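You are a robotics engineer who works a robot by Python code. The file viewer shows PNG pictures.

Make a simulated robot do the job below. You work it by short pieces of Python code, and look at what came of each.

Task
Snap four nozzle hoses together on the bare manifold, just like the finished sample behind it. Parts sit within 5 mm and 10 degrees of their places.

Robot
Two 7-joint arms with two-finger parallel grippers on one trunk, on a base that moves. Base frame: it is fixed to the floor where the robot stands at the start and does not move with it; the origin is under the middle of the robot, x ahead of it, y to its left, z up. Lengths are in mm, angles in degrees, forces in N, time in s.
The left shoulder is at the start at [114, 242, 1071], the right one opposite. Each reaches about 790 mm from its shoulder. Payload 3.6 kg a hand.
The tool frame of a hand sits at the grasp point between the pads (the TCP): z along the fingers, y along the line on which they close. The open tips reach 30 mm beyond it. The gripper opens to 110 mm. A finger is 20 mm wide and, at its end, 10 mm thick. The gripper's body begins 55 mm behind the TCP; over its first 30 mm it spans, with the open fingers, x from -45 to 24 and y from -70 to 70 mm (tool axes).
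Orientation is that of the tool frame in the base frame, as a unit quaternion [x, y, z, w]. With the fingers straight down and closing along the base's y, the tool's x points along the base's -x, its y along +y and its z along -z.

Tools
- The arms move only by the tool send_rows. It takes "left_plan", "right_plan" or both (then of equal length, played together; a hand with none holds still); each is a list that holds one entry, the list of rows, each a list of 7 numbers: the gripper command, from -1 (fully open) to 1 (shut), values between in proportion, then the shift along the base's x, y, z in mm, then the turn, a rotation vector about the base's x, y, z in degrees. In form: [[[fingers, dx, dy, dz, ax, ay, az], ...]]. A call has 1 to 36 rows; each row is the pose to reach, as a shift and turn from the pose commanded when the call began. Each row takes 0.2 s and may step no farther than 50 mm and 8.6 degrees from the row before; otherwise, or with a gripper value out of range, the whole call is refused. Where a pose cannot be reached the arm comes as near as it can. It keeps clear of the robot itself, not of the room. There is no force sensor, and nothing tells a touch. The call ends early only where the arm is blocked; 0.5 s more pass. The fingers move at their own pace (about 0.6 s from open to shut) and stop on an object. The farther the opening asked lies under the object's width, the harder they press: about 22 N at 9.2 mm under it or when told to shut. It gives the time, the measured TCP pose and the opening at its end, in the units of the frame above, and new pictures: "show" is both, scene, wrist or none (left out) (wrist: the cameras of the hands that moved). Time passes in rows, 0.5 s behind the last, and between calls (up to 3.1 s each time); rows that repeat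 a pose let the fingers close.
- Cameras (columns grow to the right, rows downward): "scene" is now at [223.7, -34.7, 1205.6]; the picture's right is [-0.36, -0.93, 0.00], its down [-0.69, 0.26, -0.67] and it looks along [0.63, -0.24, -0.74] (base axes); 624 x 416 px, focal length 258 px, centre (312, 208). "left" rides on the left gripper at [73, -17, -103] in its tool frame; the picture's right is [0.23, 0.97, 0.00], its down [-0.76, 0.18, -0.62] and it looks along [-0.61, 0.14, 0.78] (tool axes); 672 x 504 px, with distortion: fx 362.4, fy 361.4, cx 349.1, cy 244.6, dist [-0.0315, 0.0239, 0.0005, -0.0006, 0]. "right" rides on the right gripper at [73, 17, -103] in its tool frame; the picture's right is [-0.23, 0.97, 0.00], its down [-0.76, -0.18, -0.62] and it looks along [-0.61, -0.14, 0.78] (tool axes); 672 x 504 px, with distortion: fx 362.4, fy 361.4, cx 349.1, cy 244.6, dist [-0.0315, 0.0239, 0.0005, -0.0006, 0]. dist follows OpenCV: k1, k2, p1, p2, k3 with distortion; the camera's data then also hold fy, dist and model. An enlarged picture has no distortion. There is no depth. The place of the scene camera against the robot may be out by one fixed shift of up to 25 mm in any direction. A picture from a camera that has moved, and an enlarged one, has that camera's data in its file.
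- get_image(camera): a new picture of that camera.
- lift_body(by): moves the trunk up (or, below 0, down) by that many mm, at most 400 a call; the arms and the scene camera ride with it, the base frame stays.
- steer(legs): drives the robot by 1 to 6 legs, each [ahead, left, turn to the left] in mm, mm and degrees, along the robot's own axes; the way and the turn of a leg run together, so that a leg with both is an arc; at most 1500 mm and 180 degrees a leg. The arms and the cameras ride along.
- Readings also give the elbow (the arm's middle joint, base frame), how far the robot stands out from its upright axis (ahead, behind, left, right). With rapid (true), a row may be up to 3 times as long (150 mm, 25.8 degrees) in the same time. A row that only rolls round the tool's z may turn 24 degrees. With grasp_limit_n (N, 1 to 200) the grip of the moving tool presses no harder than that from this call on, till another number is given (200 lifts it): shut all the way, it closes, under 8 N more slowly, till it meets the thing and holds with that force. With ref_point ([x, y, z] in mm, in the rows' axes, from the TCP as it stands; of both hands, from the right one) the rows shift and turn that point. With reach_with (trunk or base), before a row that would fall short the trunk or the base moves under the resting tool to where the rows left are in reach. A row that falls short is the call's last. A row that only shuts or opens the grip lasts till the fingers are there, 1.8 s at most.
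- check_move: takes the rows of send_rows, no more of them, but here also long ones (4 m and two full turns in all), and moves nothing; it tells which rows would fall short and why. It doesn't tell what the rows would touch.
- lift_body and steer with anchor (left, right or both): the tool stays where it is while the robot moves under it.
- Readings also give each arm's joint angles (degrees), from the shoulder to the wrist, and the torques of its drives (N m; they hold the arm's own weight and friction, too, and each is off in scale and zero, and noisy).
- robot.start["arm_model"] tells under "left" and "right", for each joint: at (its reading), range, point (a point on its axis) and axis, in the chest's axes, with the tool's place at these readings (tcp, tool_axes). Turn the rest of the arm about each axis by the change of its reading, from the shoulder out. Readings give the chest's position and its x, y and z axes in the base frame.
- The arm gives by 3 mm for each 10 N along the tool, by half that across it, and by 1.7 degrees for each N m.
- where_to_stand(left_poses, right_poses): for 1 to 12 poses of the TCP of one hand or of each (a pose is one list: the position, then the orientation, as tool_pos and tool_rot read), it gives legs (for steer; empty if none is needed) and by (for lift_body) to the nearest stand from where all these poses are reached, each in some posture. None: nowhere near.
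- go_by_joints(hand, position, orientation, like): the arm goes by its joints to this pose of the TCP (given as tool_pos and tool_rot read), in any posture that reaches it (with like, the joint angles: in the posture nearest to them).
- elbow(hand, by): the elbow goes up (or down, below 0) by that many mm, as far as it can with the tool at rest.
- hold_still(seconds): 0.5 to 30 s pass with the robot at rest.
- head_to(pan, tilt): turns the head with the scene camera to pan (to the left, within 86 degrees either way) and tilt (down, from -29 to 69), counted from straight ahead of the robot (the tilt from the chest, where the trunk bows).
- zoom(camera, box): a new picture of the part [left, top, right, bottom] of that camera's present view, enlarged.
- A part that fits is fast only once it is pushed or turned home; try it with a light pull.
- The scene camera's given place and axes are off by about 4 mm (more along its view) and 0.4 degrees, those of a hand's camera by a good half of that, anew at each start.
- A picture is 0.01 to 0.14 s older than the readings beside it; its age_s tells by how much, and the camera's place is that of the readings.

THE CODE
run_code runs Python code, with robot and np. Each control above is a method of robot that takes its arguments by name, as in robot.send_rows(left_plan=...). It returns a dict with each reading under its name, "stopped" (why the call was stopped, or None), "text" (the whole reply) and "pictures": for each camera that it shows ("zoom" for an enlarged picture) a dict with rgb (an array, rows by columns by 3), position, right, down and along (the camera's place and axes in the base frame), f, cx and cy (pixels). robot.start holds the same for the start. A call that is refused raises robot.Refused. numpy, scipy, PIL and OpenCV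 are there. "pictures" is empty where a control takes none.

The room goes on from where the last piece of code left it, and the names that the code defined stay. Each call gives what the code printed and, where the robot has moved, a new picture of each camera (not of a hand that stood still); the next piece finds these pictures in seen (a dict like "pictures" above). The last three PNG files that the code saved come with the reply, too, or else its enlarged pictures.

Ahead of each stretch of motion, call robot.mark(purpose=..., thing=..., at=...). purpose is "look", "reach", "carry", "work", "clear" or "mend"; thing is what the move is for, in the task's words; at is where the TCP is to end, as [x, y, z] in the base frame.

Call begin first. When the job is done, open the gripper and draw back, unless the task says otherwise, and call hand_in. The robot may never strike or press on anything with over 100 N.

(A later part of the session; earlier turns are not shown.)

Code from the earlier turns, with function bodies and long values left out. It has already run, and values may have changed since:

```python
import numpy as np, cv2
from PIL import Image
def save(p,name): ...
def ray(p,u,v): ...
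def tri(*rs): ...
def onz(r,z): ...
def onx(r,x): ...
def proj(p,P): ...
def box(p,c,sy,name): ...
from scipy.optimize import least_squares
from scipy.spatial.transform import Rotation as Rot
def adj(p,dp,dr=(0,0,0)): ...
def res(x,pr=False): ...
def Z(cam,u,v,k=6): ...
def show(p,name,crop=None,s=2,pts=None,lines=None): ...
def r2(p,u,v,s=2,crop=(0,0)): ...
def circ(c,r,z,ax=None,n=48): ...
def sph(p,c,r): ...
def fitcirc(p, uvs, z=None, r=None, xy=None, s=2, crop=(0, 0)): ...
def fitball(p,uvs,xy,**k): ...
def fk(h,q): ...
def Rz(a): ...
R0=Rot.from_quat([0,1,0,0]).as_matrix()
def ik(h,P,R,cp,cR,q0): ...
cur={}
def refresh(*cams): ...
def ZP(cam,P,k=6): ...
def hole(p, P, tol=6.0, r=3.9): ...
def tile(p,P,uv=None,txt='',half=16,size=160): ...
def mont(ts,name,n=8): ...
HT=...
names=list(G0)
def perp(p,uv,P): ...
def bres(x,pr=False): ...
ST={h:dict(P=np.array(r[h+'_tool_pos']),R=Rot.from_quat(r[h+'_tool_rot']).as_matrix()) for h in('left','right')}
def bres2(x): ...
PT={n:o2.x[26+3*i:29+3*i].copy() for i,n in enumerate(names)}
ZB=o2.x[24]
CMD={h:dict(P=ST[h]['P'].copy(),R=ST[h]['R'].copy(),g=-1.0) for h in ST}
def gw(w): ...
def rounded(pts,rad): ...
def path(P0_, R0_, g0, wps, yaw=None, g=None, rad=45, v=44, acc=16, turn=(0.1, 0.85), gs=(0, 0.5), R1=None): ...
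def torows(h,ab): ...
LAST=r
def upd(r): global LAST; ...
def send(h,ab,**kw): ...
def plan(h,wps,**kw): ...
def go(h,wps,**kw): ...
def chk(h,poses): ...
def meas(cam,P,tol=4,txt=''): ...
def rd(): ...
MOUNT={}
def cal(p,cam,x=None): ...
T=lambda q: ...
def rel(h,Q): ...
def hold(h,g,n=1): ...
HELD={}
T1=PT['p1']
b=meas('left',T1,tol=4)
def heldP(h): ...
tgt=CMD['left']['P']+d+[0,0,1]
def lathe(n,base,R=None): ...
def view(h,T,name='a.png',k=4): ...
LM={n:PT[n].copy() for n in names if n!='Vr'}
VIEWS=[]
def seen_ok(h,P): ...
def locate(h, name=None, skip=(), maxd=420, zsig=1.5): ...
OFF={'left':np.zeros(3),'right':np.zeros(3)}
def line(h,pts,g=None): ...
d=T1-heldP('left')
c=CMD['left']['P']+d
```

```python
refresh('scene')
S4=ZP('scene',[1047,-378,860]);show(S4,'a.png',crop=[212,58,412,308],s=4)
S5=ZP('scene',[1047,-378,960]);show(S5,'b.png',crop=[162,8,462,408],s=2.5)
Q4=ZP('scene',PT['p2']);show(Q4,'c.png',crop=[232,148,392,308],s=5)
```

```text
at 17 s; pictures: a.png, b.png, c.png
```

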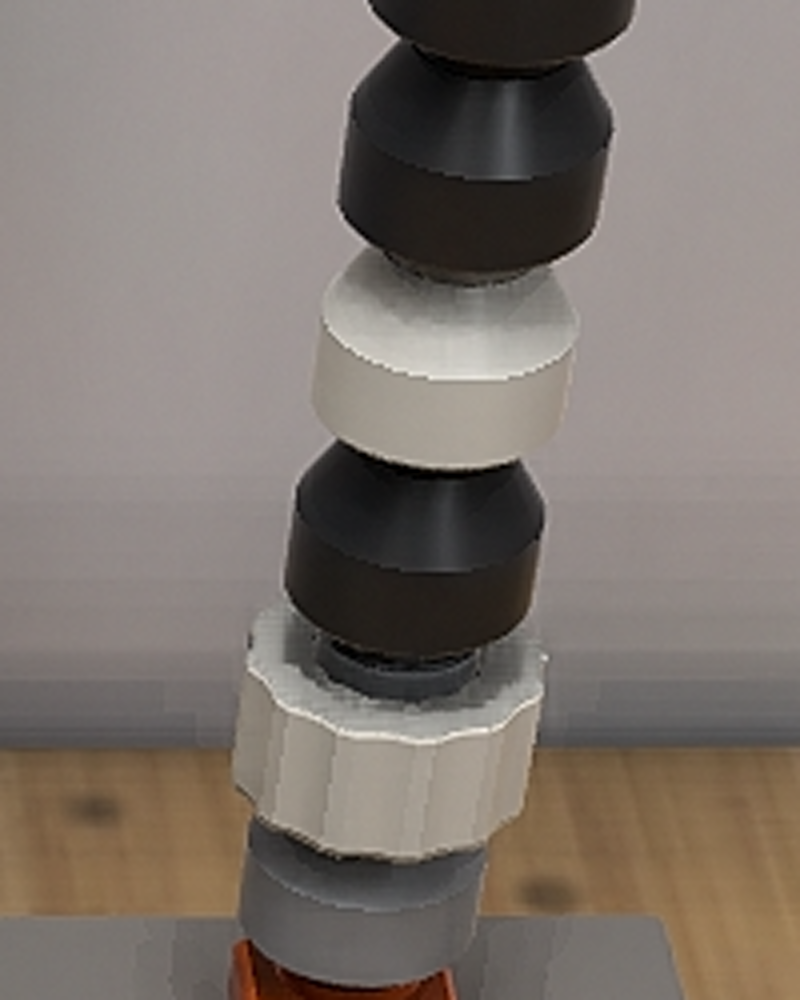

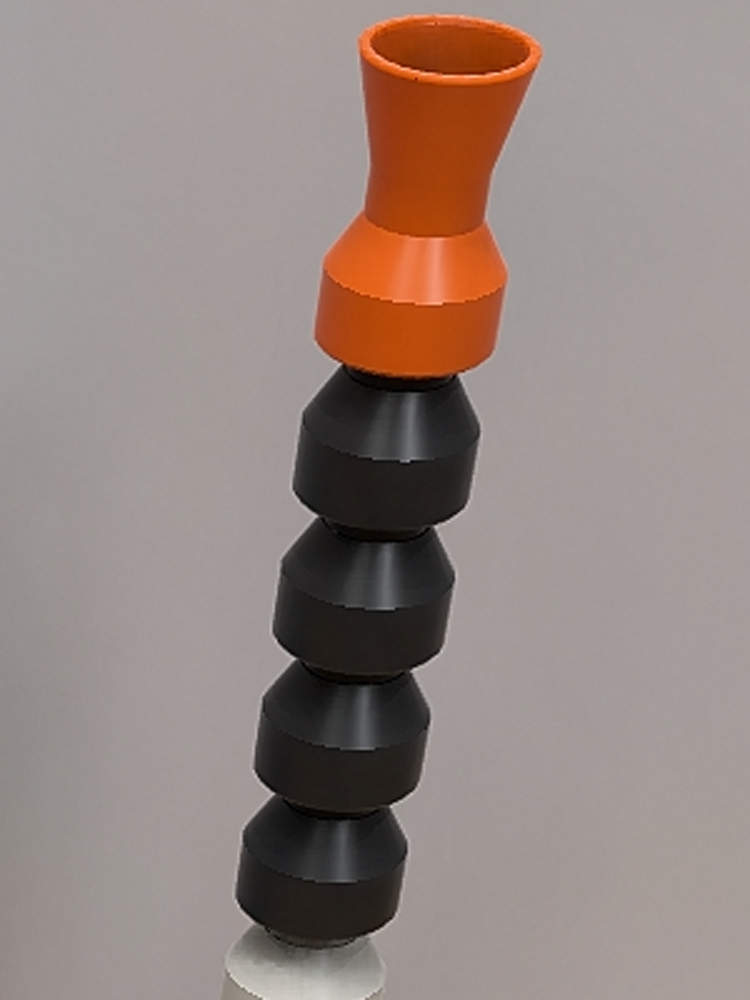

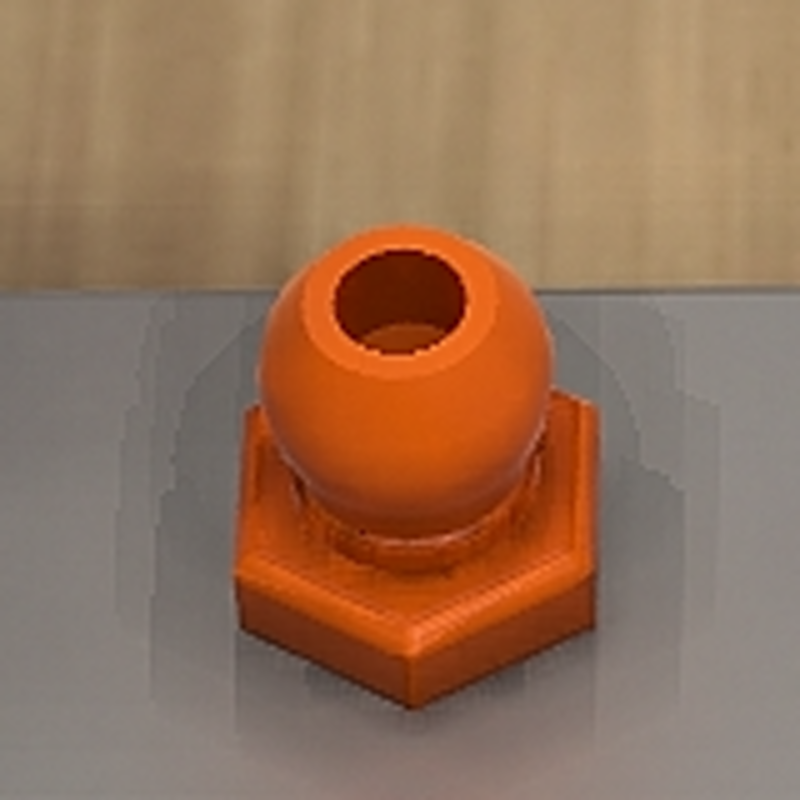

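```python
k=dict(s=5,crop=(232,148))
p2=PT['p2'];dirx=Rz(4)@[1,0,0]
# front bottom corner of the hexagon lies on the manifold top, on the axis plane
def onplane(r,P,n):o_,d_=r;return o_+d_*((P-o_)@n)/(d_@n)
l=onplane(r2(Q4,240,628,**k),p2-dirx*6,dirx);rr=onplane(r2(Q4,595,628,**k),p2-dirx*6,dirx);print(l,rr,np.linalg.norm(l-rr))
AF=np.linalg.norm(l-rr);Rh=AF/np.sqrt(3)
fr=onplane(r2(Q4,413,712,**k),p2-dirx*Rh,dirx);print(fr,Rh)
S6=ZP('scene',[1047,-378,825]);show(S6,'a.png',crop=[232,128,392,288],s=5)
```

```text
[ 791.08 -235.24  810.09] [ 792.58 -256.7   809.86] 21.518271615019287
[ 785.42 -246.44  810.23] 12.42357990942687
at 17 s; pictures: a.png
```

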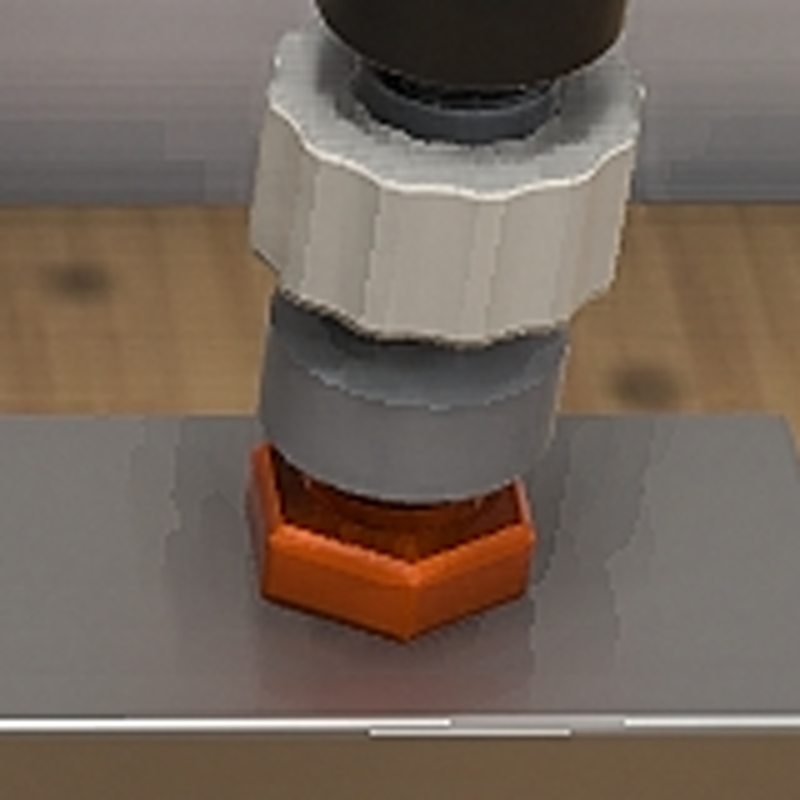

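```python
k=dict(s=5,crop=(232,128))
f=onz(r2(S6,407,642,**k),810.2);ax=f+dirx*Rh;print(ax,np.linalg.norm(onz(r2(S6,262,598,**k),810.2)-onz(r2(S6,528,592,**k),810.2)))
def rimz(p,u,v,r_,**k):
    o_,d_=r2(p,u,v,**k);a=d_[:2]@d_[:2];b_=2*d_[:2]@(o_-ax)[:2];c_=(o_-ax)[:2]@(o_-ax)[:2]-r_*r_
    t=(-b_-np.sqrt(b_*b_-4*a*c_))/(2*a);return o_[2]+t*d_[2]
print('valve bottom',rimz(S6,420,501,11.9,**k),'shoulder',rimz(S6,430,407,11.9,**k),'K1 bottom',rimz(S6,480,86,11.9,**k))
k=dict(s=4,crop=(212,58));print([rimz(S4,u,v,11.9,**k) for u,v in[(425,653),(455,468),(480,273),(510,68)]],[rimz(S4,u,v,11.9,**k) for u,v in[(435,572),(465,379),(495,180)]])
k=dict(s=2.5,crop=(162,8));print([rimz(S5,u,v,11.9,**k) for u,v in[(325,938),(345,807),(365,672),(390,529),(412,378)]])
```

```text
[1047.44 -378.79  810.2 ] 21.880984387873507
valve bottom 823.5712539058304 shoulder 832.4889550201297 K1 bottom 861.6206729006075
[np.float64(861.7039289939407), np.float64(881.4590773041435), np.float64(901.2460608840153), np.float64(921.0029433484301)] [np.float64(870.4694856123215), np.float64(890.6142661268691), np.float64(910.3418147404768)]
[np.float64(901.6333041825729), np.float64(921.8064495708213), np.float64(941.5077499016469), np.float64(961.287928630059), np.float64(981.0175558014139)]
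at 17 s; pictures: none, as the robot has not moved
```

```python
c=CMD['left']['P'].copy();print(c)
send('left',line('left',[c+[0,0,5],c+[0,0,9.5]]))
print(ST['left']['tq'])
locate('left','b.png',zsig=6);view('left',T1)
```

```text
[ 791.35 -171.87  858.37]
left t=17.5 n=2 P=[ 791.5 -170.6  865.8] err=[ 0.15  1.27 -2.07] rot=[0.11 0.   0.01] w=27.7 q=[ 112.   31. -101.  103.  124.  -98.  102.]
[15.61 -0.38  8.43  0.06  0.62  0.34  0.1 ]
left at [ 791.04 -171.09  865.97] true-cmd [-0.31  0.79 -1.9 ] rot [ 0.03 -0.01 -0.02] read-cmd [ 0.15  1.27 -2.07] {'K3': 0.05, 'K1': 0.04, 'p2': 0.04}
held-target [-0.57 -0.02 -9.45]
at 18 s; pictures: scene, b.png, a.png
```

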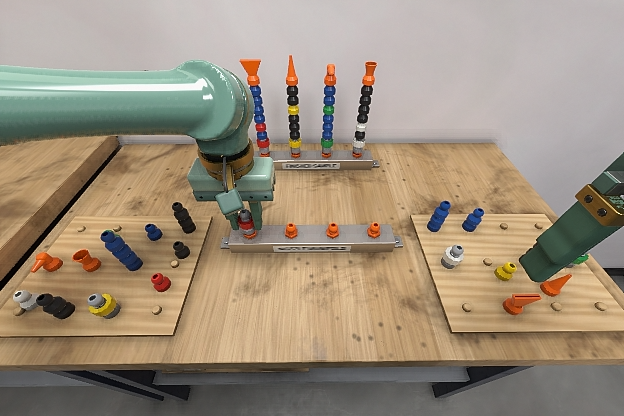

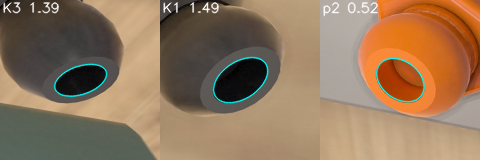

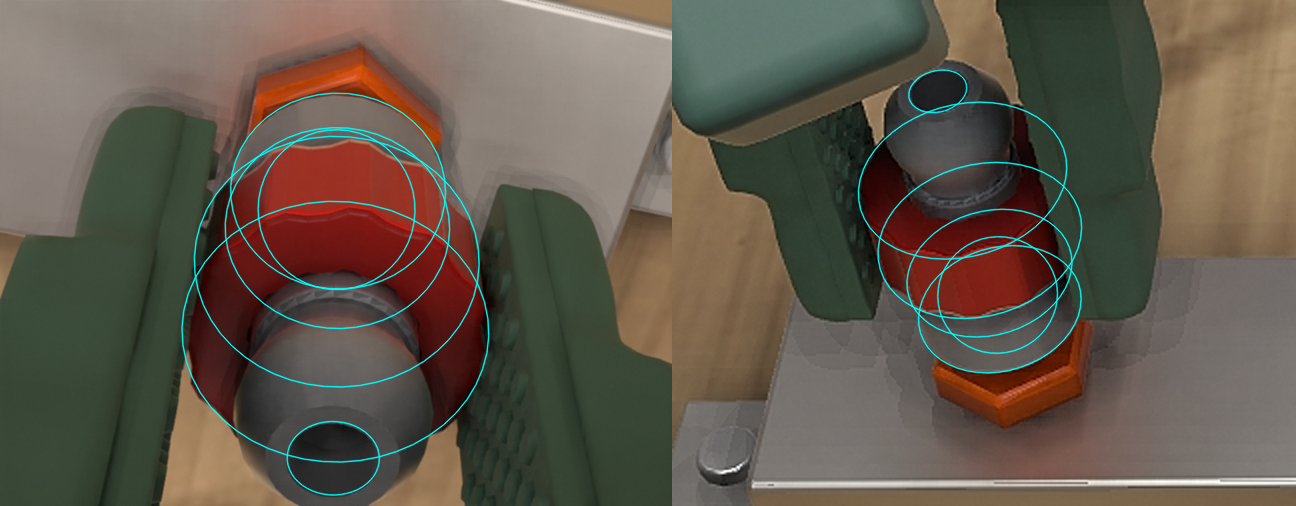

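```python
send('left',line('left',[CMD['left']['P']+[0,0,2.2]]))
print(ST['left']['tq'])
locate('left','b.png',zsig=6);view('left',T1)
```

```text
left t=18.3 n=1 P=[ 791.1 -172.8  871.7] err=[-0.25 -0.93  1.63] rot=[ 0.11  0.12 -0.1 ] w=27.7 q=[ 113.   31. -101.  103.  125.  -99.  102.]
[13.5   0.94  6.76 -0.45  0.16  0.14  0.05]
left at [ 790.63 -172.01  871.9 ] true-cmd [-0.72 -0.14  1.83] rot [ 0.04  0.   -0.05] read-cmd [-0.25 -0.93  1.63] {'K3': 0.06, 'K1': 0.03, 'p2': 0.04}
held-target [-0.99 -0.94 -3.53]
at 18 s; pictures: scene, left, b.png, a.png
```

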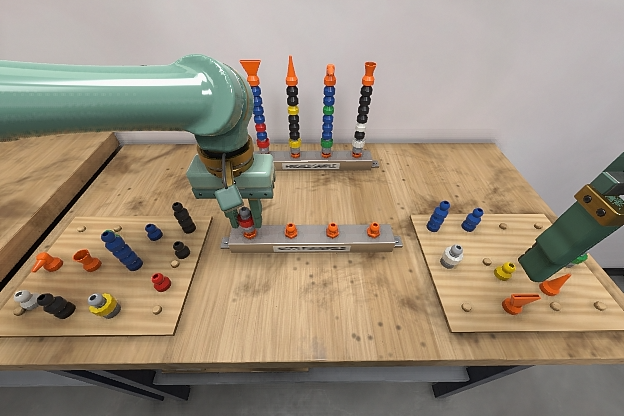

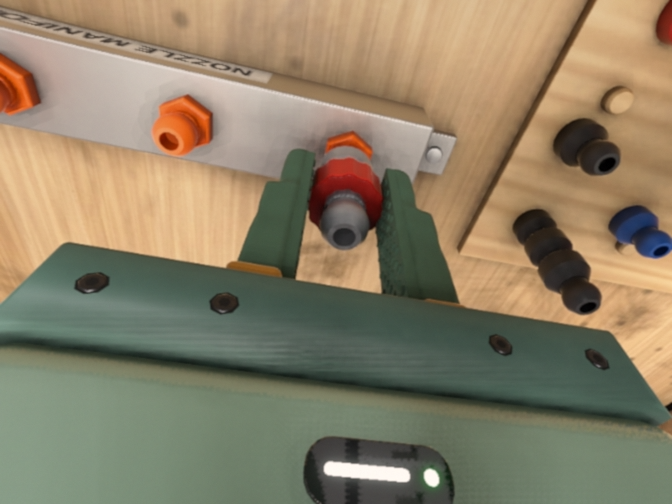

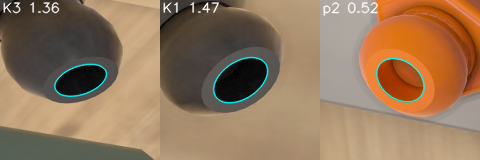

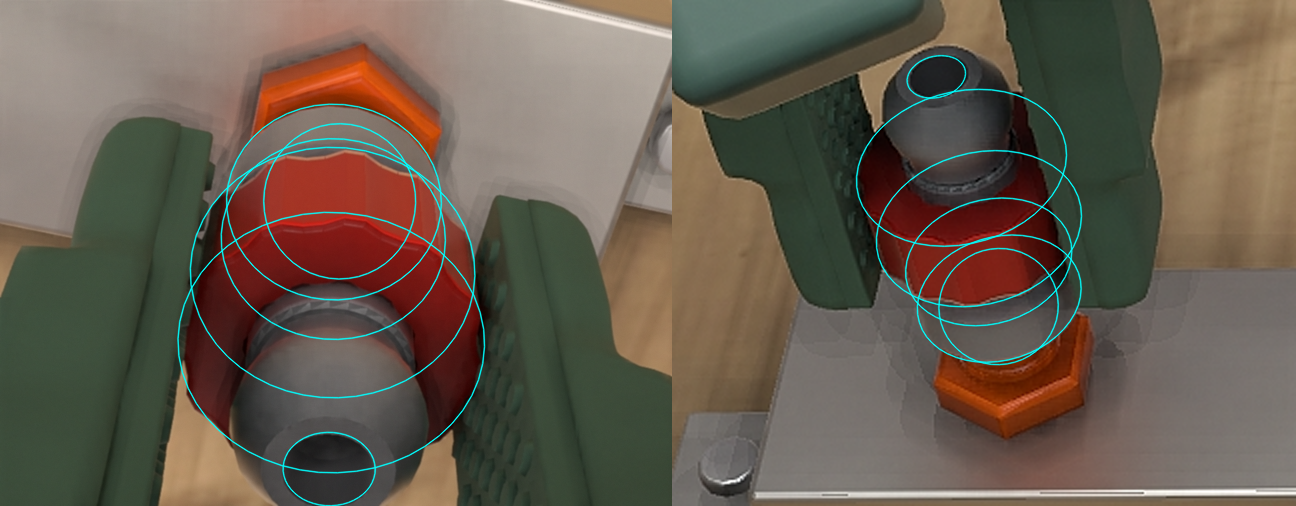

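```python
def force(h,tq,tq0):
    q=ST[h]['q'];cR=np.array(LAST['chest axes']).T;p=fk(h,q)[0]
    J=np.array([(cR@(fk(h,q+np.eye(7)[i]*0.1)[0]-p))/np.radians(0.1)/1000 for i in range(7)])
    return np.linalg.lstsq(J[:4],(np.array(tq)-tq0)[:4],rcond=None)[0]
tq_up=ST['left']['tq'].copy()
robot.mark(purpose='mend',thing='red valve',at=[791.6,-171.1,865])
d=T1-heldP('left');c=CMD['left']['P']+d*[0.6,0.6,1]
send('left',line('left',[c+[0,0,z] for z in(-7,-11.5,-15.5,-18.6)]))
print(ST['left']['tq'],force('left',ST['left']['tq'],tq_up),force('left',[7.36,-1.54,3.07,0.9,0.53,1.,0.08],tq_up),force('left',[15.61,-0.38,8.43,0.06,0.62,0.34,0.1],tq_up))
locate('left','b.png',zsig=10);view('left',T1)
```

```text
left t=19.4 n=4 P=[ 792.1 -171.1  866.3] err=[ 0.16  0.21 11.3 ] rot=[ 0.12 -0.11 -0.1 ] w=27.7 q=[ 112.   31. -101.  103.  124.  -98.  101.]
[ 5.36 -1.08  1.14 -0.04 -0.12  0.78  0.07] [  2.72  -4.95 -21.67] [ -0.87  -5.54 -14.81] [-0.87 -2.84  4.99]
left at [ 791.97 -171.65  863.78] true-cmd [ 0.03 -0.34  8.78] rot [-0. -0.  0.] read-cmd [ 0.16  0.21 11.3 ] {'p2': 0.01}
held-target [  0.35  -0.61 -11.65]
at 19 s; pictures: scene, left, b.png, a.png
```

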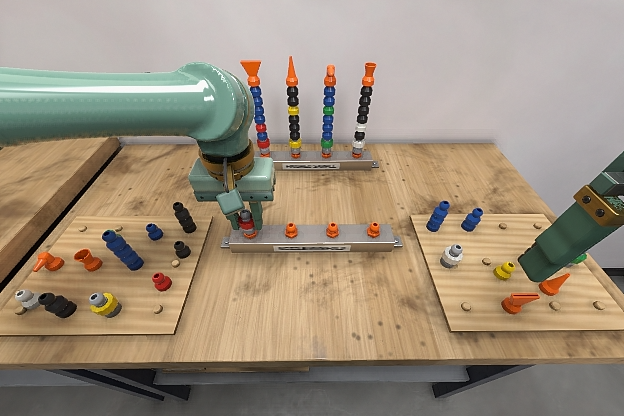

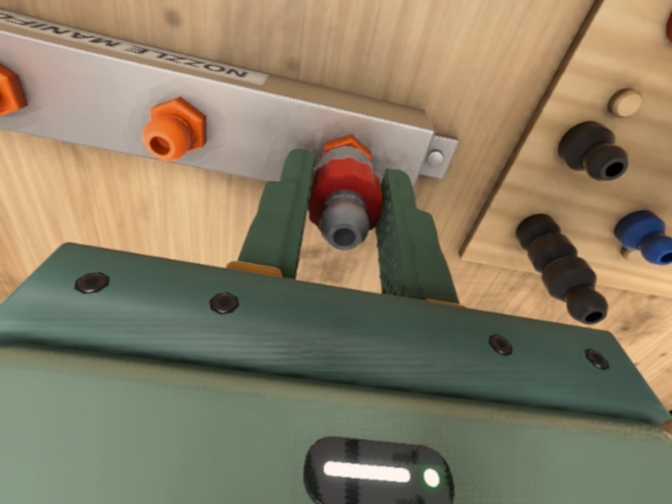

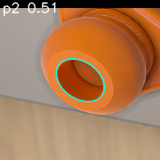

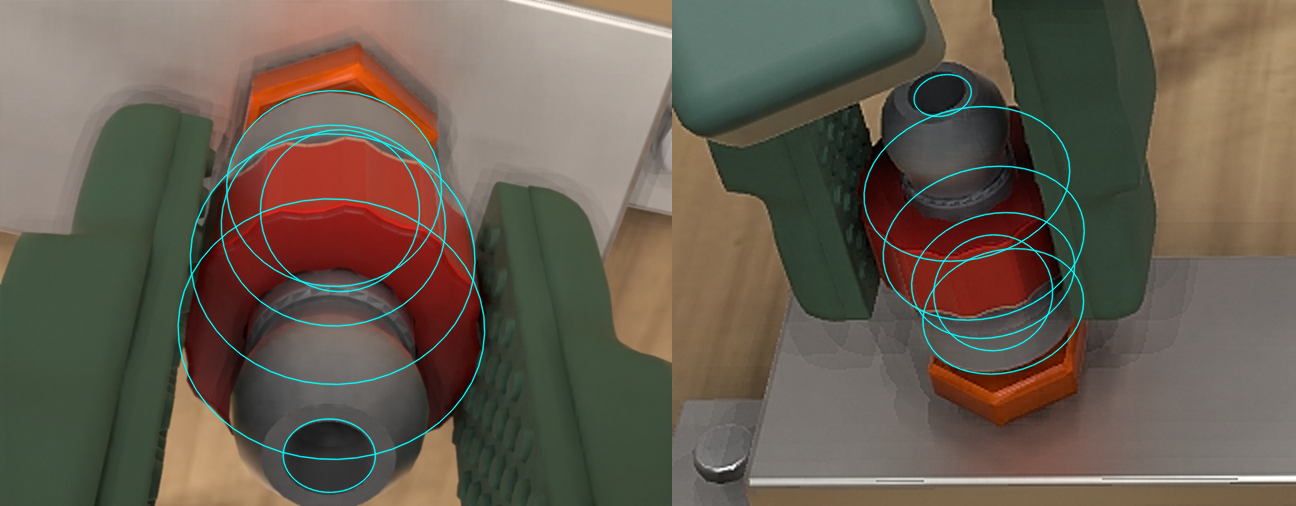

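```python
def locate(h,name=None,skip=(),maxd=420,init=None,quiet=False):
    refresh(h);ST[h].setdefault('read',ST[h]['P'].copy())
    P0_=(ST[h]['read']*0.5+0.5*(CMD[h]['P']+OFF[h])) if init is None else np.array(init,float)
    Rr_=CMD[h]['R'];ST[h]['P']=P0_.copy();ST[h]['R']=Rr_.copy()
    ob=[];ts=[]
    for n,P in LM.items():
        if n in skip or np.linalg.norm(P-P0_)>maxd or not seen_ok(h,P):continue
        p=ZP(h,P);uv,sc_=hole(p,P,tol=4.0)
        if sc_>0.28:
            o_,d_=ray(p,*uv);ob.append((n,P,Rr_.T@d_));ts.append(tile(p,P,uv,f'{n} {sc_:.2f}'))
    def f(x,ob):
        R=Rot.from_rotvec(np.radians(x[3:])).as_matrix()@Rr_;o_=P0_+x[:3]+R@MOUNT[h][0];r=[]
        for n,P,d in ob:
            d=R@d;e=(P-o_)-d*((P-o_)@d);r+=list(e/0.15)
        return np.r_[r,x[:3]/1.3,x[3:]/0.15]
    while True:
        q=least_squares(f,np.zeros(6),args=(ob,),loss='soft_l1');e=np.linalg.norm(q.fun[:-6].reshape(-1,3),axis=1)*0.15
        if len(ob)<2 or e.max()<0.8:break
        print('drop',ob[e.argmax()][0],e.max());ob.pop(e.argmax())
    ST[h]['P']=P0_+q.x[:3];ST[h]['R']=Rot.from_rotvec(np.radians(q.x[3:])).as_matrix()@Rr_
    VIEWS.append((h,CMD[h]['P'].copy(),Rr_.copy(),[(n,P.copy(),d) for n,P,d in ob]))
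    print(h,'at',ST[h]['P'],'true-cmd',ST[h]['P']-CMD[h]['P'],'rot',q.x[3:],'read-cmd',ST[h]['read']-CMD[h]['P'],{o[0]:round(float(a),2) for o,a in zip(ob,e)})
    if name and ts:mont(ts,name)
OFF['left']=np.array([0,0.3,1.8])
locate('left',init=[791.5,-171.2,865.3]);print(heldP('left')-T1)
robot.mark(purpose='work',thing='red valve',at=[791.6,-171.1,865.3])
c=CMD['left']['P'].copy();c[2]=865.3-1.8+1.8
send('left',line('left',[c-[0,0,4],c]));print(force('left',ST['left']['tq'],tq_up))
locate('left');view('left',T1)
```

```text
left at [ 791.15 -171.07  865.35] true-cmd [-0.79  0.24 10.36] rot [ 0.04 -0.05 -0.01] read-cmd [ 0.16  0.21 11.3 ] {'K3': 0.09, 'K1': 0.08, 'p2': 0.03}
[ -0.44   0.   -10.07]
left t=20.0 n=2 P=[ 791.5 -170.7  864.7] err=[-0.44  0.61 -0.6 ] rot=[ 0.   0.  -0.1] w=27.7 q=[ 112.   31. -101.  103.  124.  -98.  101.]
[ 2.   -1.51  0.43]
left at [ 791.14 -171.11  865.75] true-cmd [-0.8   0.2   0.45] rot [ 0.02 -0.02 -0.01] read-cmd [-0.44  0.61 -0.6 ] {'K3': 0.05, 'K1': 0.04, 'p2': 0.02}
held-target [-0.46 -0.06 -9.67]
at 20 s; pictures: scene, a.png
```

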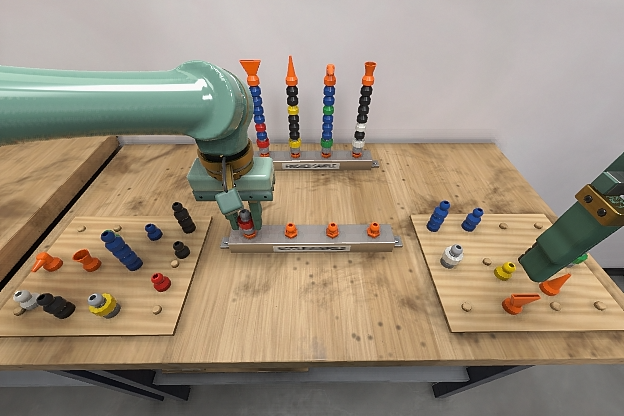

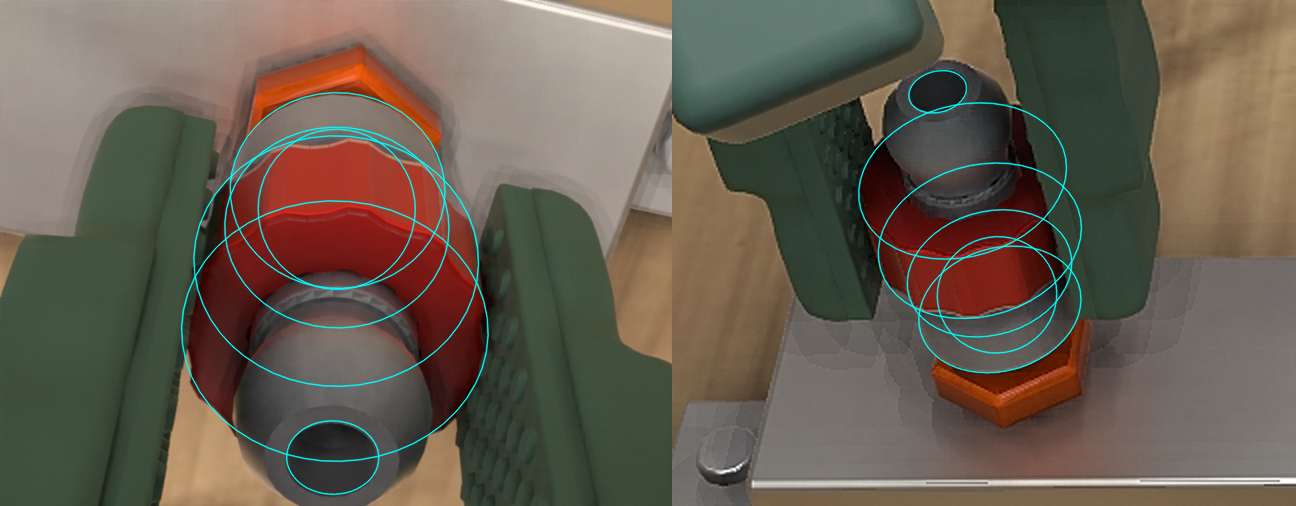

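```python
NAME={'Vr':'red valve','Vy':'yellow valve','Vg':'green valve','Vw':'white valve','B1':'single blue segment','K1':'single black segment','R':'red segment','W':'white segment','G':'green segment','Y':'yellow segment',
'K2':'two black segments','K3':'three black segments','K4':'four black segments','B2':'two blue segments','B3':'three blue segments','B4':'four blue segments','Nf':'flat nozzle','Np':'pointed nozzle','N9':'angled nozzle','Nl':'flared nozzle'}
for v in('Vr','Vy','Vg','Vw'):HT[v]=48.3
HT.update(Nf=42,Np=55,N9=37,Nl=38)
TOP={i:PT['p%d'%i].copy() for i in(1,2,3,4)};TOPN={i:'p%d'%i for i in TOP}
def pitch(n):return 38.0 if n[0]=='V' else HT[n]-11
def release(h,i,w=50):
    n=HELD[h]['n']
    robot.mark(purpose='clear',thing=NAME[n],at=[float(a) for a in ST[h]['P']])
    LM.pop(TOPN[i],None);TOP[i]=TOP[i]+[0,0,pitch(n)];TOPN[i]='h%d'%i
    if n[0]!='N':LM[TOPN[i]]=TOP[i].copy()
    send(h,hold(h,gw(w)));HELD[h]=None
GZ={}
def reach(h,n,yaw,via,gz,w=50,up=10,**kw):
    P=PT[n];GZ[h]=gz;tg=np.array([P[0],P[1],ZB+gz+up])-OFF[h]
    robot.mark(purpose='reach',thing=NAME[n],at=[float(P[0]),float(P[1]),float(ZB+gz)])
    zt_=max(via[-1][2] if via else 0,ZB+HT[n]+55)
    kw.setdefault('turn',(0.15,0.75));kw.setdefault('rad',40);kw.setdefault('acc',11)
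    send(h,plan(h,list(via)+[[tg[0],tg[1],zt_],tg],yaw=yaw,g=gw(w),**kw))
    locate(h,'b.png')
    print('part in tool',rel(h,[P[0],P[1],ZB]))
    p=ZP(h,[P[0],P[1],ZB+15],3);show(p,'a.png',s=1,lines=lathe(n,[P[0],P[1],ZB]))
def lathe(n,base,R=None):
    L_=[circ(base,11.9,0,R),circ(base,11.9,8.8,R)]
    if n[0]=='V':L_+=[circ(base,14.3,16.3,R),circ(base,14.3,29.7,R)]
    if n[0]!='N':
        L_.append(circ(base,3.9,HT[n],R))
        if n[0]!='V':
            for k in range(1,int(HT[n]//20)):L_+=[circ(base,11.9,20*k,R),circ(base,11.9,20*k+8.8,R)]
    return L_
def checktop(i):
    a=meas('scene',TOP[i],tol=3,txt='top%d'%i);print('top',i,'seen-expected',a['Q']-TOP[i],round(a['s'],2));return a['tile']
release('left',1)
c=CMD['left']['P']
reach('left','Vy',4,[[c[0],c[1],925]],42)
refresh('scene');mont([checktop(1),checktop(2)],'c.png')
```

```text
left t=20.6 n=1 P=[ 792.9 -171.2  865.9] err=[0.96 0.11 0.6 ] rot=[ 0.   0.  -0.1] w=49.6 q=[ 112.   31. -101.  103.  124.  -98.  101.]
left t=23.5 n=12 P=[650.8  15.6 839.9] err=[ 1.4  -0.94  2.04] rot=[-0.12  0.11 -0.1 ] w=49.6 q=[ 112.   77. -106.  135.  115.  -99.   89.]
left at [649.88  14.86 840.51] true-cmd [ 0.49 -1.67  2.65] rot [-0.    0.04 -0.02] read-cmd [ 1.4  -0.94  2.04] {'R': 0.09, 'Vy': 0.16, 'K2': 0.13, 'W': 0.07}
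part in tool [ 0.32  2.   52.85]
top 1 seen-expected [0.1  0.03 0.  ] 1.06
top 2 seen-expected [0.05 0.03 0.  ] 0.69
at 23 s; pictures: scene, left, b.png, a.png, c.png
```

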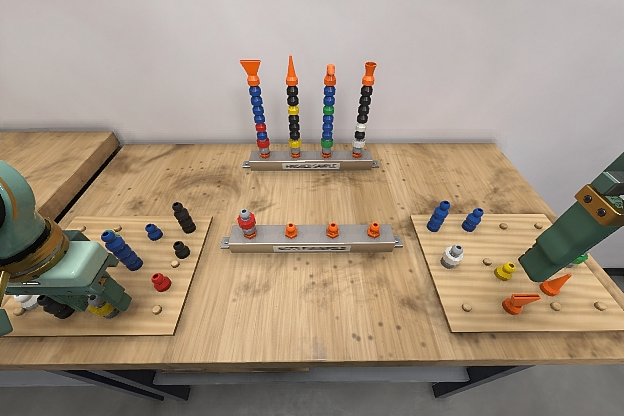

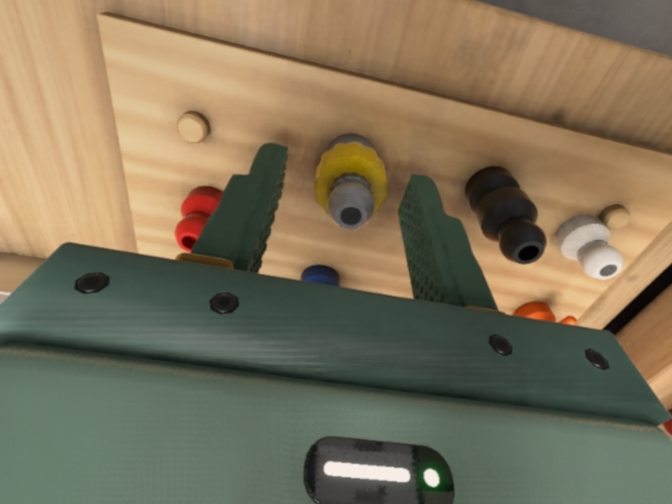

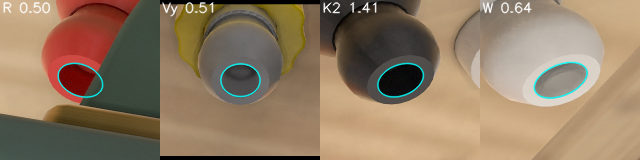

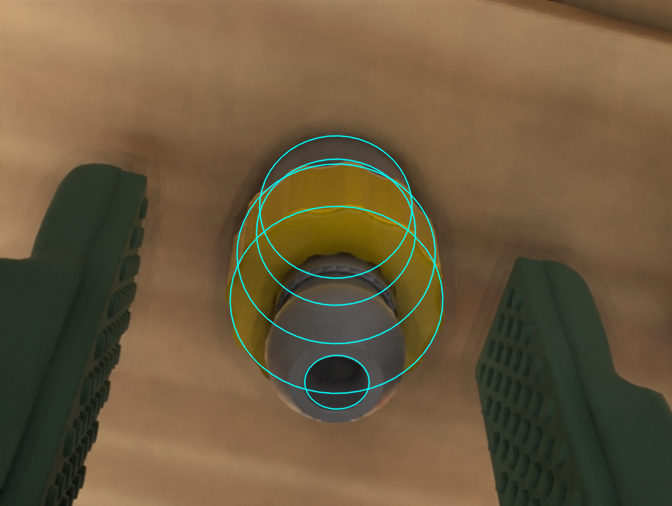

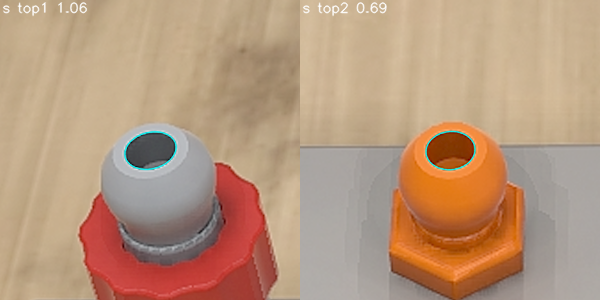

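```python
ONBOARD=set(NAME)-{'Vr'}
def obstacles(skip=()):
    out={}
    def cyl(c,r_,z0,z1):
        t=np.linspace(0,2*np.pi,12,endpoint=False);zs=np.linspace(z0,z1,max(2,int((z1-z0)/6)))
        return np.array([[c[0]+r_*np.cos(a),c[1]+r_*np.sin(a),z] for a in t for z in zs])
    for n in ONBOARD:
        if n in skip:continue
        r_={'V':14.5}.get(n[0],{'Nf':20,'N9':12}.get(n,12))
        out[n]=np.r_[cyl(PT[n],r_,ZB,ZB+HT[n]-(0 if n[0]=='N' else 15)),cyl(PT[n],8.6,ZB,ZB+HT[n])]
        if n=='N9':out[n]=np.r_[out[n],cyl(PT[n]-[24,2,0],6,ZB+20,ZB+35)]
    for i,T in TOP.items():
        if i in skip:continue
        out[i]=np.r_[cyl(T,14.5,810,min(T[2]-15,854)),cyl(T,12,810,T[2]-15),cyl(T,8.6,810,T[2]),EXTRA.get(i,np.zeros((0,3)))]
    for j,c in enumerate(PEGS):out['peg%d'%j]=cyl(c,7,ZB,ZB+6)
    return out
EXTRA={}
PEGS=[(802.7,96.2),(770.6,-593.4),(637,155.5),(730,-47.5),(654,-53),(804,26)]
def clearance(h,ab,skip=(),held=None,w=None):
    O=obstacles(skip);best={};prev=(CMD[h]['P'],CMD[h]['R'],CMD[h]['g'])
    for row in ab:
        for t in(0.33,0.66,1):
            P=prev[0]*(1-t)+row[0]*t+OFF[h];R=row[1];a=(w if w is not None else (1-row[2])*55)/2
            boxes=[([-10,a,5],[10,a+10,30]),([-10,-a-10,5],[10,-a,30]),([-12,a,-55],[12,a+22,5]),([-12,-a-22,-55],[12,-a,5]),([-45,-72,-200],[24,72,-55]),([24,-45,-200],[105,45,-78])]
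            if held:boxes.append(([-15,-15,-50],[15,15,held]))
            for n,Q in O.items():
                q=(Q-P)@R
                d=min(np.linalg.norm(np.maximum(np.maximum(np.array(lo)-q,q-np.array(hi)),0),axis=1).min() for lo,hi in boxes)
                best[n]=min(best.get(n,1e9),d)
        prev=row
    b=sorted(best.items(),key=lambda x:x[1])[:3];print('clearance',[(n,round(float(d),1)) for n,d in b]);return b[0][1]
def inhand(h):
    n=HELD[h]['n'];zt_=HELD[h]['zb']-HT[n]
    if n[0]=='N' or zt_<-22:return None
    Ph=ST[h]['P']+ST[h]['R']@[*HELD[h]['xy'],zt_];a=meas(h,Ph,tol=2.5,txt='held');q=rel(h,a['Q'])
    print('in hand',q,'score',round(a['s'],2),'was',HELD[h]['xy'])
    if a['s']>0.3:HELD[h]['xy']=q[:2]
    return a['tile']
def grab(h,n):
    P=PT[n];d=np.array([P[0],P[1],ZB+GZ[h]])-ST[h]['P'];c=CMD[h]['P'].copy()
    ab=line(h,[c+d*[0.8,0.8,0.6],c+d]);assert clearance(h,ab,skip=(n,))>1.5
    send(h,ab+line(h,[c+d],g=1.0))
    LM.pop(n,None);ONBOARD.discard(n)
    locate(h);HELD[h]=dict(n=n,zb=ST[h]['P'][2]-ZB,xy=rel(h,[P[0],P[1],ZB])[:2]*[1,0])
    print('zb',HELD[h]['zb'],'part in tool',rel(h,[P[0],P[1],ZB]))
def carry(h,i,via,yaw=None,gap=3,appr=30,minc=8,**kw):
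    T=TOP[i];H=HELD[h];R1=CMD[h]['R'] if yaw is None else Rz(yaw)@R0
    tg=T+[0,0,gap]-R1@[*H['xy'],H['zb']]-OFF[h]
    robot.mark(purpose='carry',thing=NAME[H['n']],at=[float(a) for a in tg+OFF[h]-[0,0,gap+10.6]])
    kw.setdefault('turn',(0.15,0.75));kw.setdefault('rad',40);kw.setdefault('acc',10)
    ab=plan(h,list(via)+[tg+[0,0,appr],tg],yaw=yaw,**kw)
    assert clearance(h,ab[2:] and ab,skip=(i,'peg0','peg1','peg2','peg3','peg4','peg5'),held=H['zb'],w=ST[h]['w'])>minc
    send(h,ab);locate(h,'b.png',skip=(TOPN[i],));inhand(h);view(h,T)
grab('left','Vy');c=CMD['left']['P']
carry('left',2,[[c[0],c[1],905],[745,-225,915]])
```

```text
clearance [('K2', 8.8), ('B4', 27.0), ('R', 27.2)]
left t=25.4 n=3 P=[649.7  18.7 828.7] err=[0.79 0.19 1.69] rot=[-0.12  0.11 -0.1 ] w=28.0 q=[ 111.   78. -106.  135.  112.  -97.   87.]
left at [649.15  18.6  829.73] true-cmd [0.24 0.09 2.73] rot [0.05 0.01 0.05] read-cmd [0.79 0.19 1.69] {'K2': 0.05, 'W': 0.06}
zb 42.076191445223344 part in tool [-0.13 -1.81 42.07]
clearance [('K2', 20.0), ('B4', 27.5), (1, 30.3)]
left t=28.5 n=14 P=[ 797.  -247.5  878.2] err=[-0.7  -1.45  0.9 ] rot=[-0.01  0.23 -0.1 ] w=28.0 q=[ 113.   18. -100.   95.  127.  -99.  106.]
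left at [ 795.79 -247.82  877.85] true-cmd [-1.91 -1.76  0.55] rot [ 0.02  0.02 -0.07] read-cmd [-0.7  -1.45  0.9 ] {'p3': 0.03, 'h1': 0.02}
in hand [-0.56  0.04 -6.22] score 0.53 was [-0.13 -0.  ]
held-target [-1.5  -1.98  1.75]
at 29 s; pictures: scene, left, b.png, a.png
```

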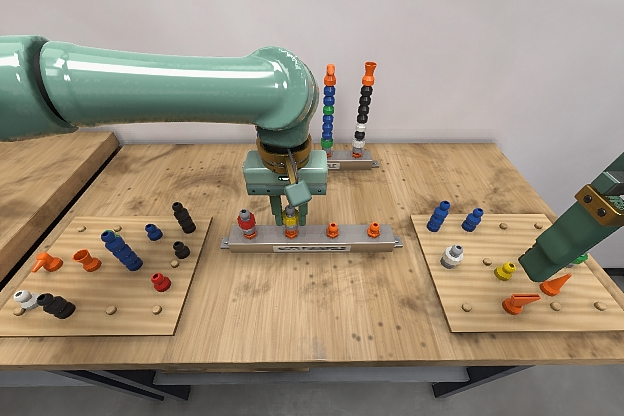

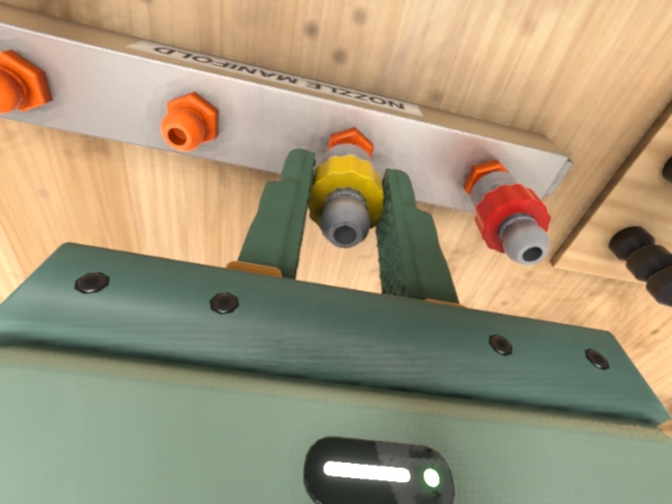

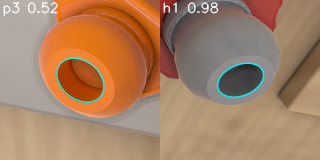

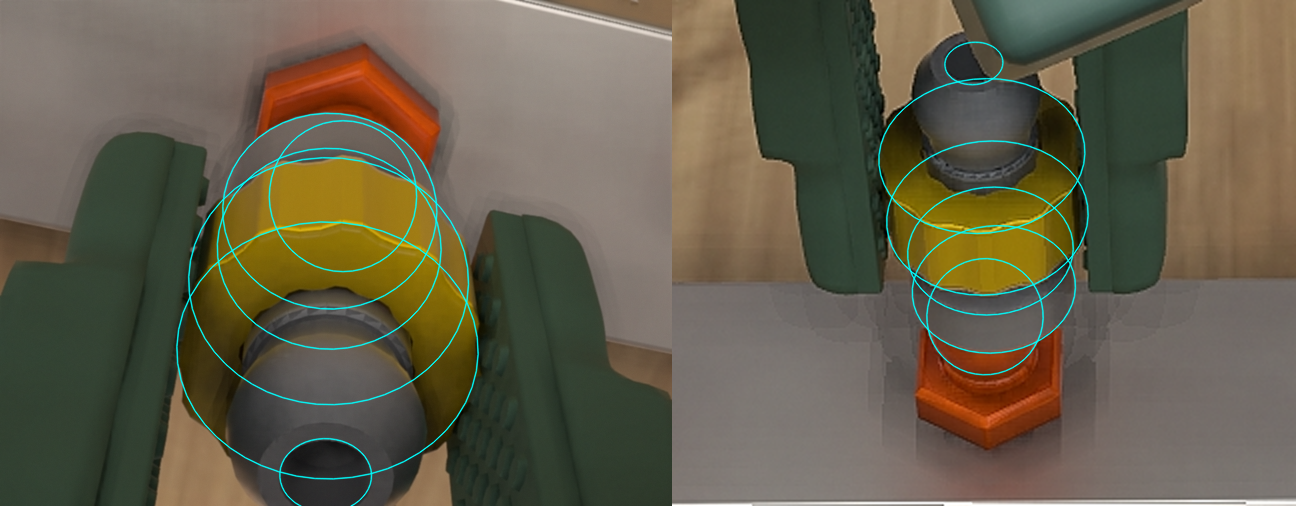

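```python
def press(h,i,over=7.0,pull=1.5,gain=0.55,back=True):
    T=TOP[i];d=T-heldP(h);c=CMD[h]['P']+d*[gain,gain,1];n=HELD[h]['n']
    exp=ST[h]['P']+d-[0,0,10.6]
    robot.mark(purpose='work',thing=NAME[n],at=[float(a) for a in exp])
    zs=[min(0.5,-d[2]-0.5),-3,-7.5,-12,-10.6-over+1.5,-10.6-over]
    HELD[h]['seat']=c-[0,0,10.6];HELD[h]['exp']=exp
    send(h,line(h,[c+[0,0,z] for z in zs]+([c+[0,0,-10.6-over],c+[0,0,-12.5],c+[0,0,-10.6+pull]] if back else [])))
    locate(h,'b.png',skip=(TOPN[i],),init=exp);inhand(h);view(h,T)
press('left',2)
```

```text
left t=30.6 n=9 P=[ 797.7 -245.5  865.9] err=[-0.82 -0.54 -0.56] rot=[-0.12  0.11 -0.1 ] w=28.0 q=[ 112.   19. -100.   95.  125.  -98.  106.]
left at [ 797.51 -245.76  865.3 ] true-cmd [-1.01 -0.8  -1.15] rot [ 0.  0. -0.] read-cmd [-0.82 -0.54 -0.56] {'p3': 0.0, 'h1': 0.0}
in hand [-0.59  0.02 -6.22] score 0.52 was [-0.56  0.04]
held-target [  0.27   0.05 -10.8 ]
at 31 s; pictures: scene, left, b.png, a.png
```

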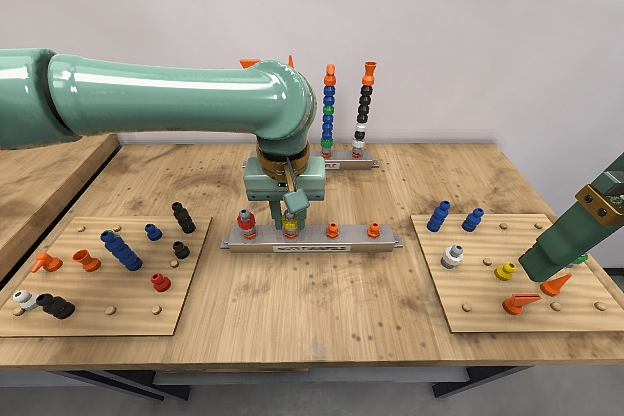

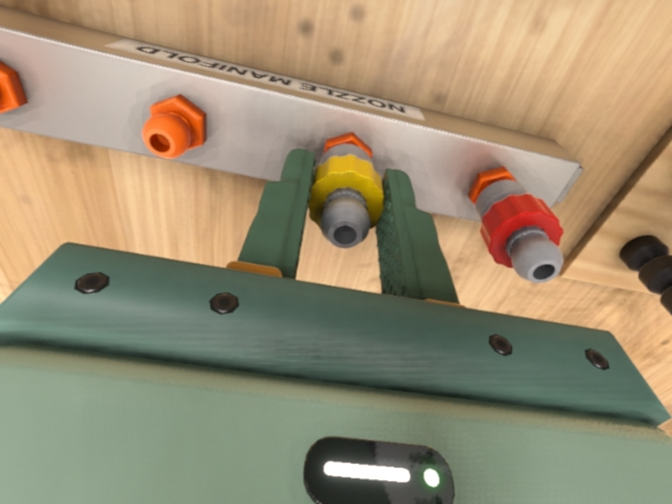

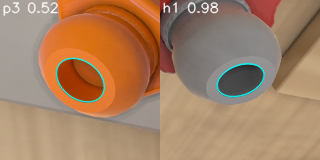

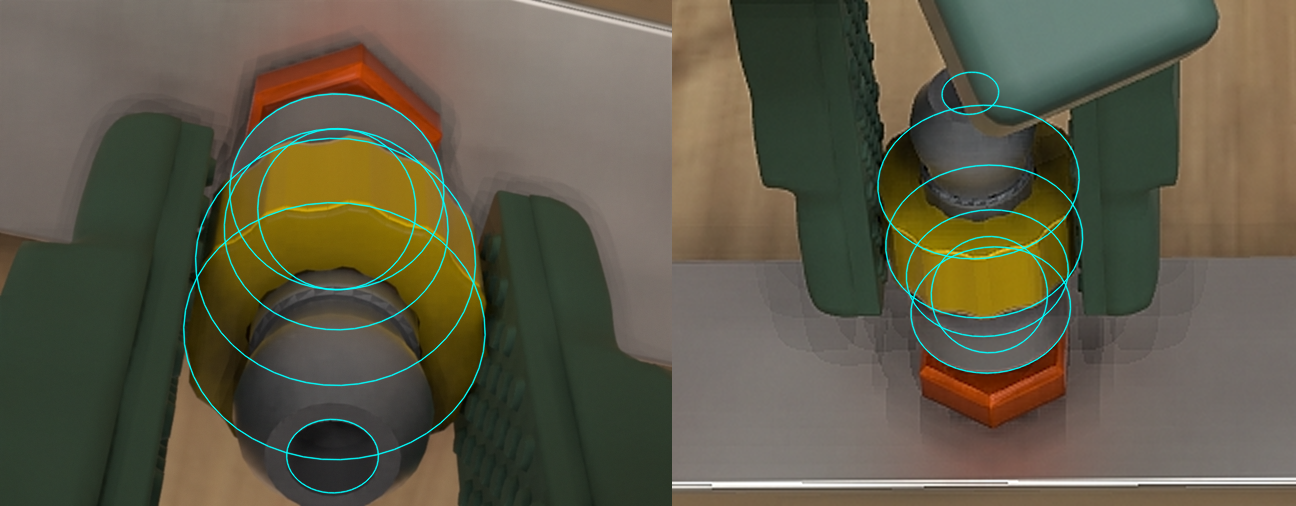

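```python
PEGS=[(808.4,27.4),(803.5,97.2),(639.6,156.4),(733.8,-47.7),(654.3,-53),(770.8,-594.2)]
import inspect
def clearance(h,ab,skip=(),held=None,w=None):
    O=obstacles(skip);best={};prev=(CMD[h]['P'],CMD[h]['R'],CMD[h]['g'])
    for row in ab:
        for t in(0.33,0.66,1):
            P=prev[0]*(1-t)+row[0]*t+OFF[h];R=row[1];a=(w if w is not None else (1-row[2])*55)/2
            boxes=[([-10,a,5],[10,a+10,30]),([-10,-a-10,5],[10,-a,30]),([-12,a,-55],[12,a+17,5]),([-12,-a-17,-55],[12,-a,5]),([-45,-72,-200],[24,72,-55]),([24,-45,-200],[105,45,-78])]
            if held:boxes.append(([-13,-13,-50],[13,13,held]))
            for n,Q in O.items():
                q=(Q-P)@R
                d=min(np.linalg.norm(np.maximum(np.maximum(np.array(lo)-q,q-np.array(hi)),0),axis=1).min() for lo,hi in boxes)
                best[n]=min(best.get(n,1e9),d)
        prev=row
    b=sorted(best.items(),key=lambda x:x[1])[:4];print('clearance',[(n,round(float(d),1)) for n,d in b]);return b[0][1]
def reach(h,n,yaw,via,gz,w=44,up=9,minc=3,rel_=None,dry=False,**kw):
    P=PT[n];GZ[h]=gz;tg=np.array([P[0],P[1],ZB+gz+up])-OFF[h]
    zt_=kw.pop('zt',max(via[-1][2] if via else 0,ZB+HT[n]+55))
    kw.setdefault('turn',(0.15,0.75));kw.setdefault('rad',40);kw.setdefault('acc',11)
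    ab=plan(h,list(via)+[[tg[0],tg[1],zt_],tg],yaw=yaw,g=gw(w),**kw)
    assert clearance(h,ab)>minc
    if dry:print(robot.check_move(**{h+'_plan':[torows(h,ab)]})['text']);return
    robot.mark(purpose='reach',thing=NAME[n],at=[float(P[0]),float(P[1]),float(ZB+gz)])
    send(h,ab);look(h,n)
def look(h,n):
    P=PT[n];locate(h,'b.png')
    print('part in tool',rel(h,[P[0],P[1],ZB]))
    p=ZP(h,[P[0],P[1],ZB+15],3);show(p,'a.png',s=1,lines=lathe(n,[P[0],P[1],ZB]))
OFF['left']=np.array([-0.3,-0.5,1.6])
release('left',2,w=46)
c=CMD['left']['P']
reach('left','B1',28,[[c[0],c[1],935]],31.5,w=42)
refresh('scene');mont([checktop(1),checktop(2)],'c.png')
```

```text
left t=31.2 n=1 P=[ 797.9 -243.6  865.5] err=[-0.62  1.36 -0.96] rot=[-0.12  0.11 -0.1 ] w=45.7 q=[ 112.   19. -100.   95.  125.  -98.  106.]
clearance [(2, 8.0), ('B1', 9.0), ('K3', 10.8), ('peg0', 13.9)]
left t=34.1 n=13 P=[792.   16.3 827.3] err=[-1.23  0.09  0.74] rot=[-0.03  0.11 -0.34] w=43.2 q=[ 110.   57. -104.  102.  118.  -94.   98.]
left at [791.59  17.17 827.27] true-cmd [-1.63  0.96  0.71] rot [ 0.04  0.05 -0.15] read-cmd [-1.23  0.09  0.74] {'G': 0.01, 'B4': 0.05, 'B1': 0.02, 'K3': 0.08}
part in tool [-0.51 -1.96 39.61]
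top 1 seen-expected [0.15 0.04 0.  ] 1.06
top 2 seen-expected [ 0.12 -0.01  0.  ] 1.0
at 34 s; pictures: scene, left, b.png, a.png, c.png
```

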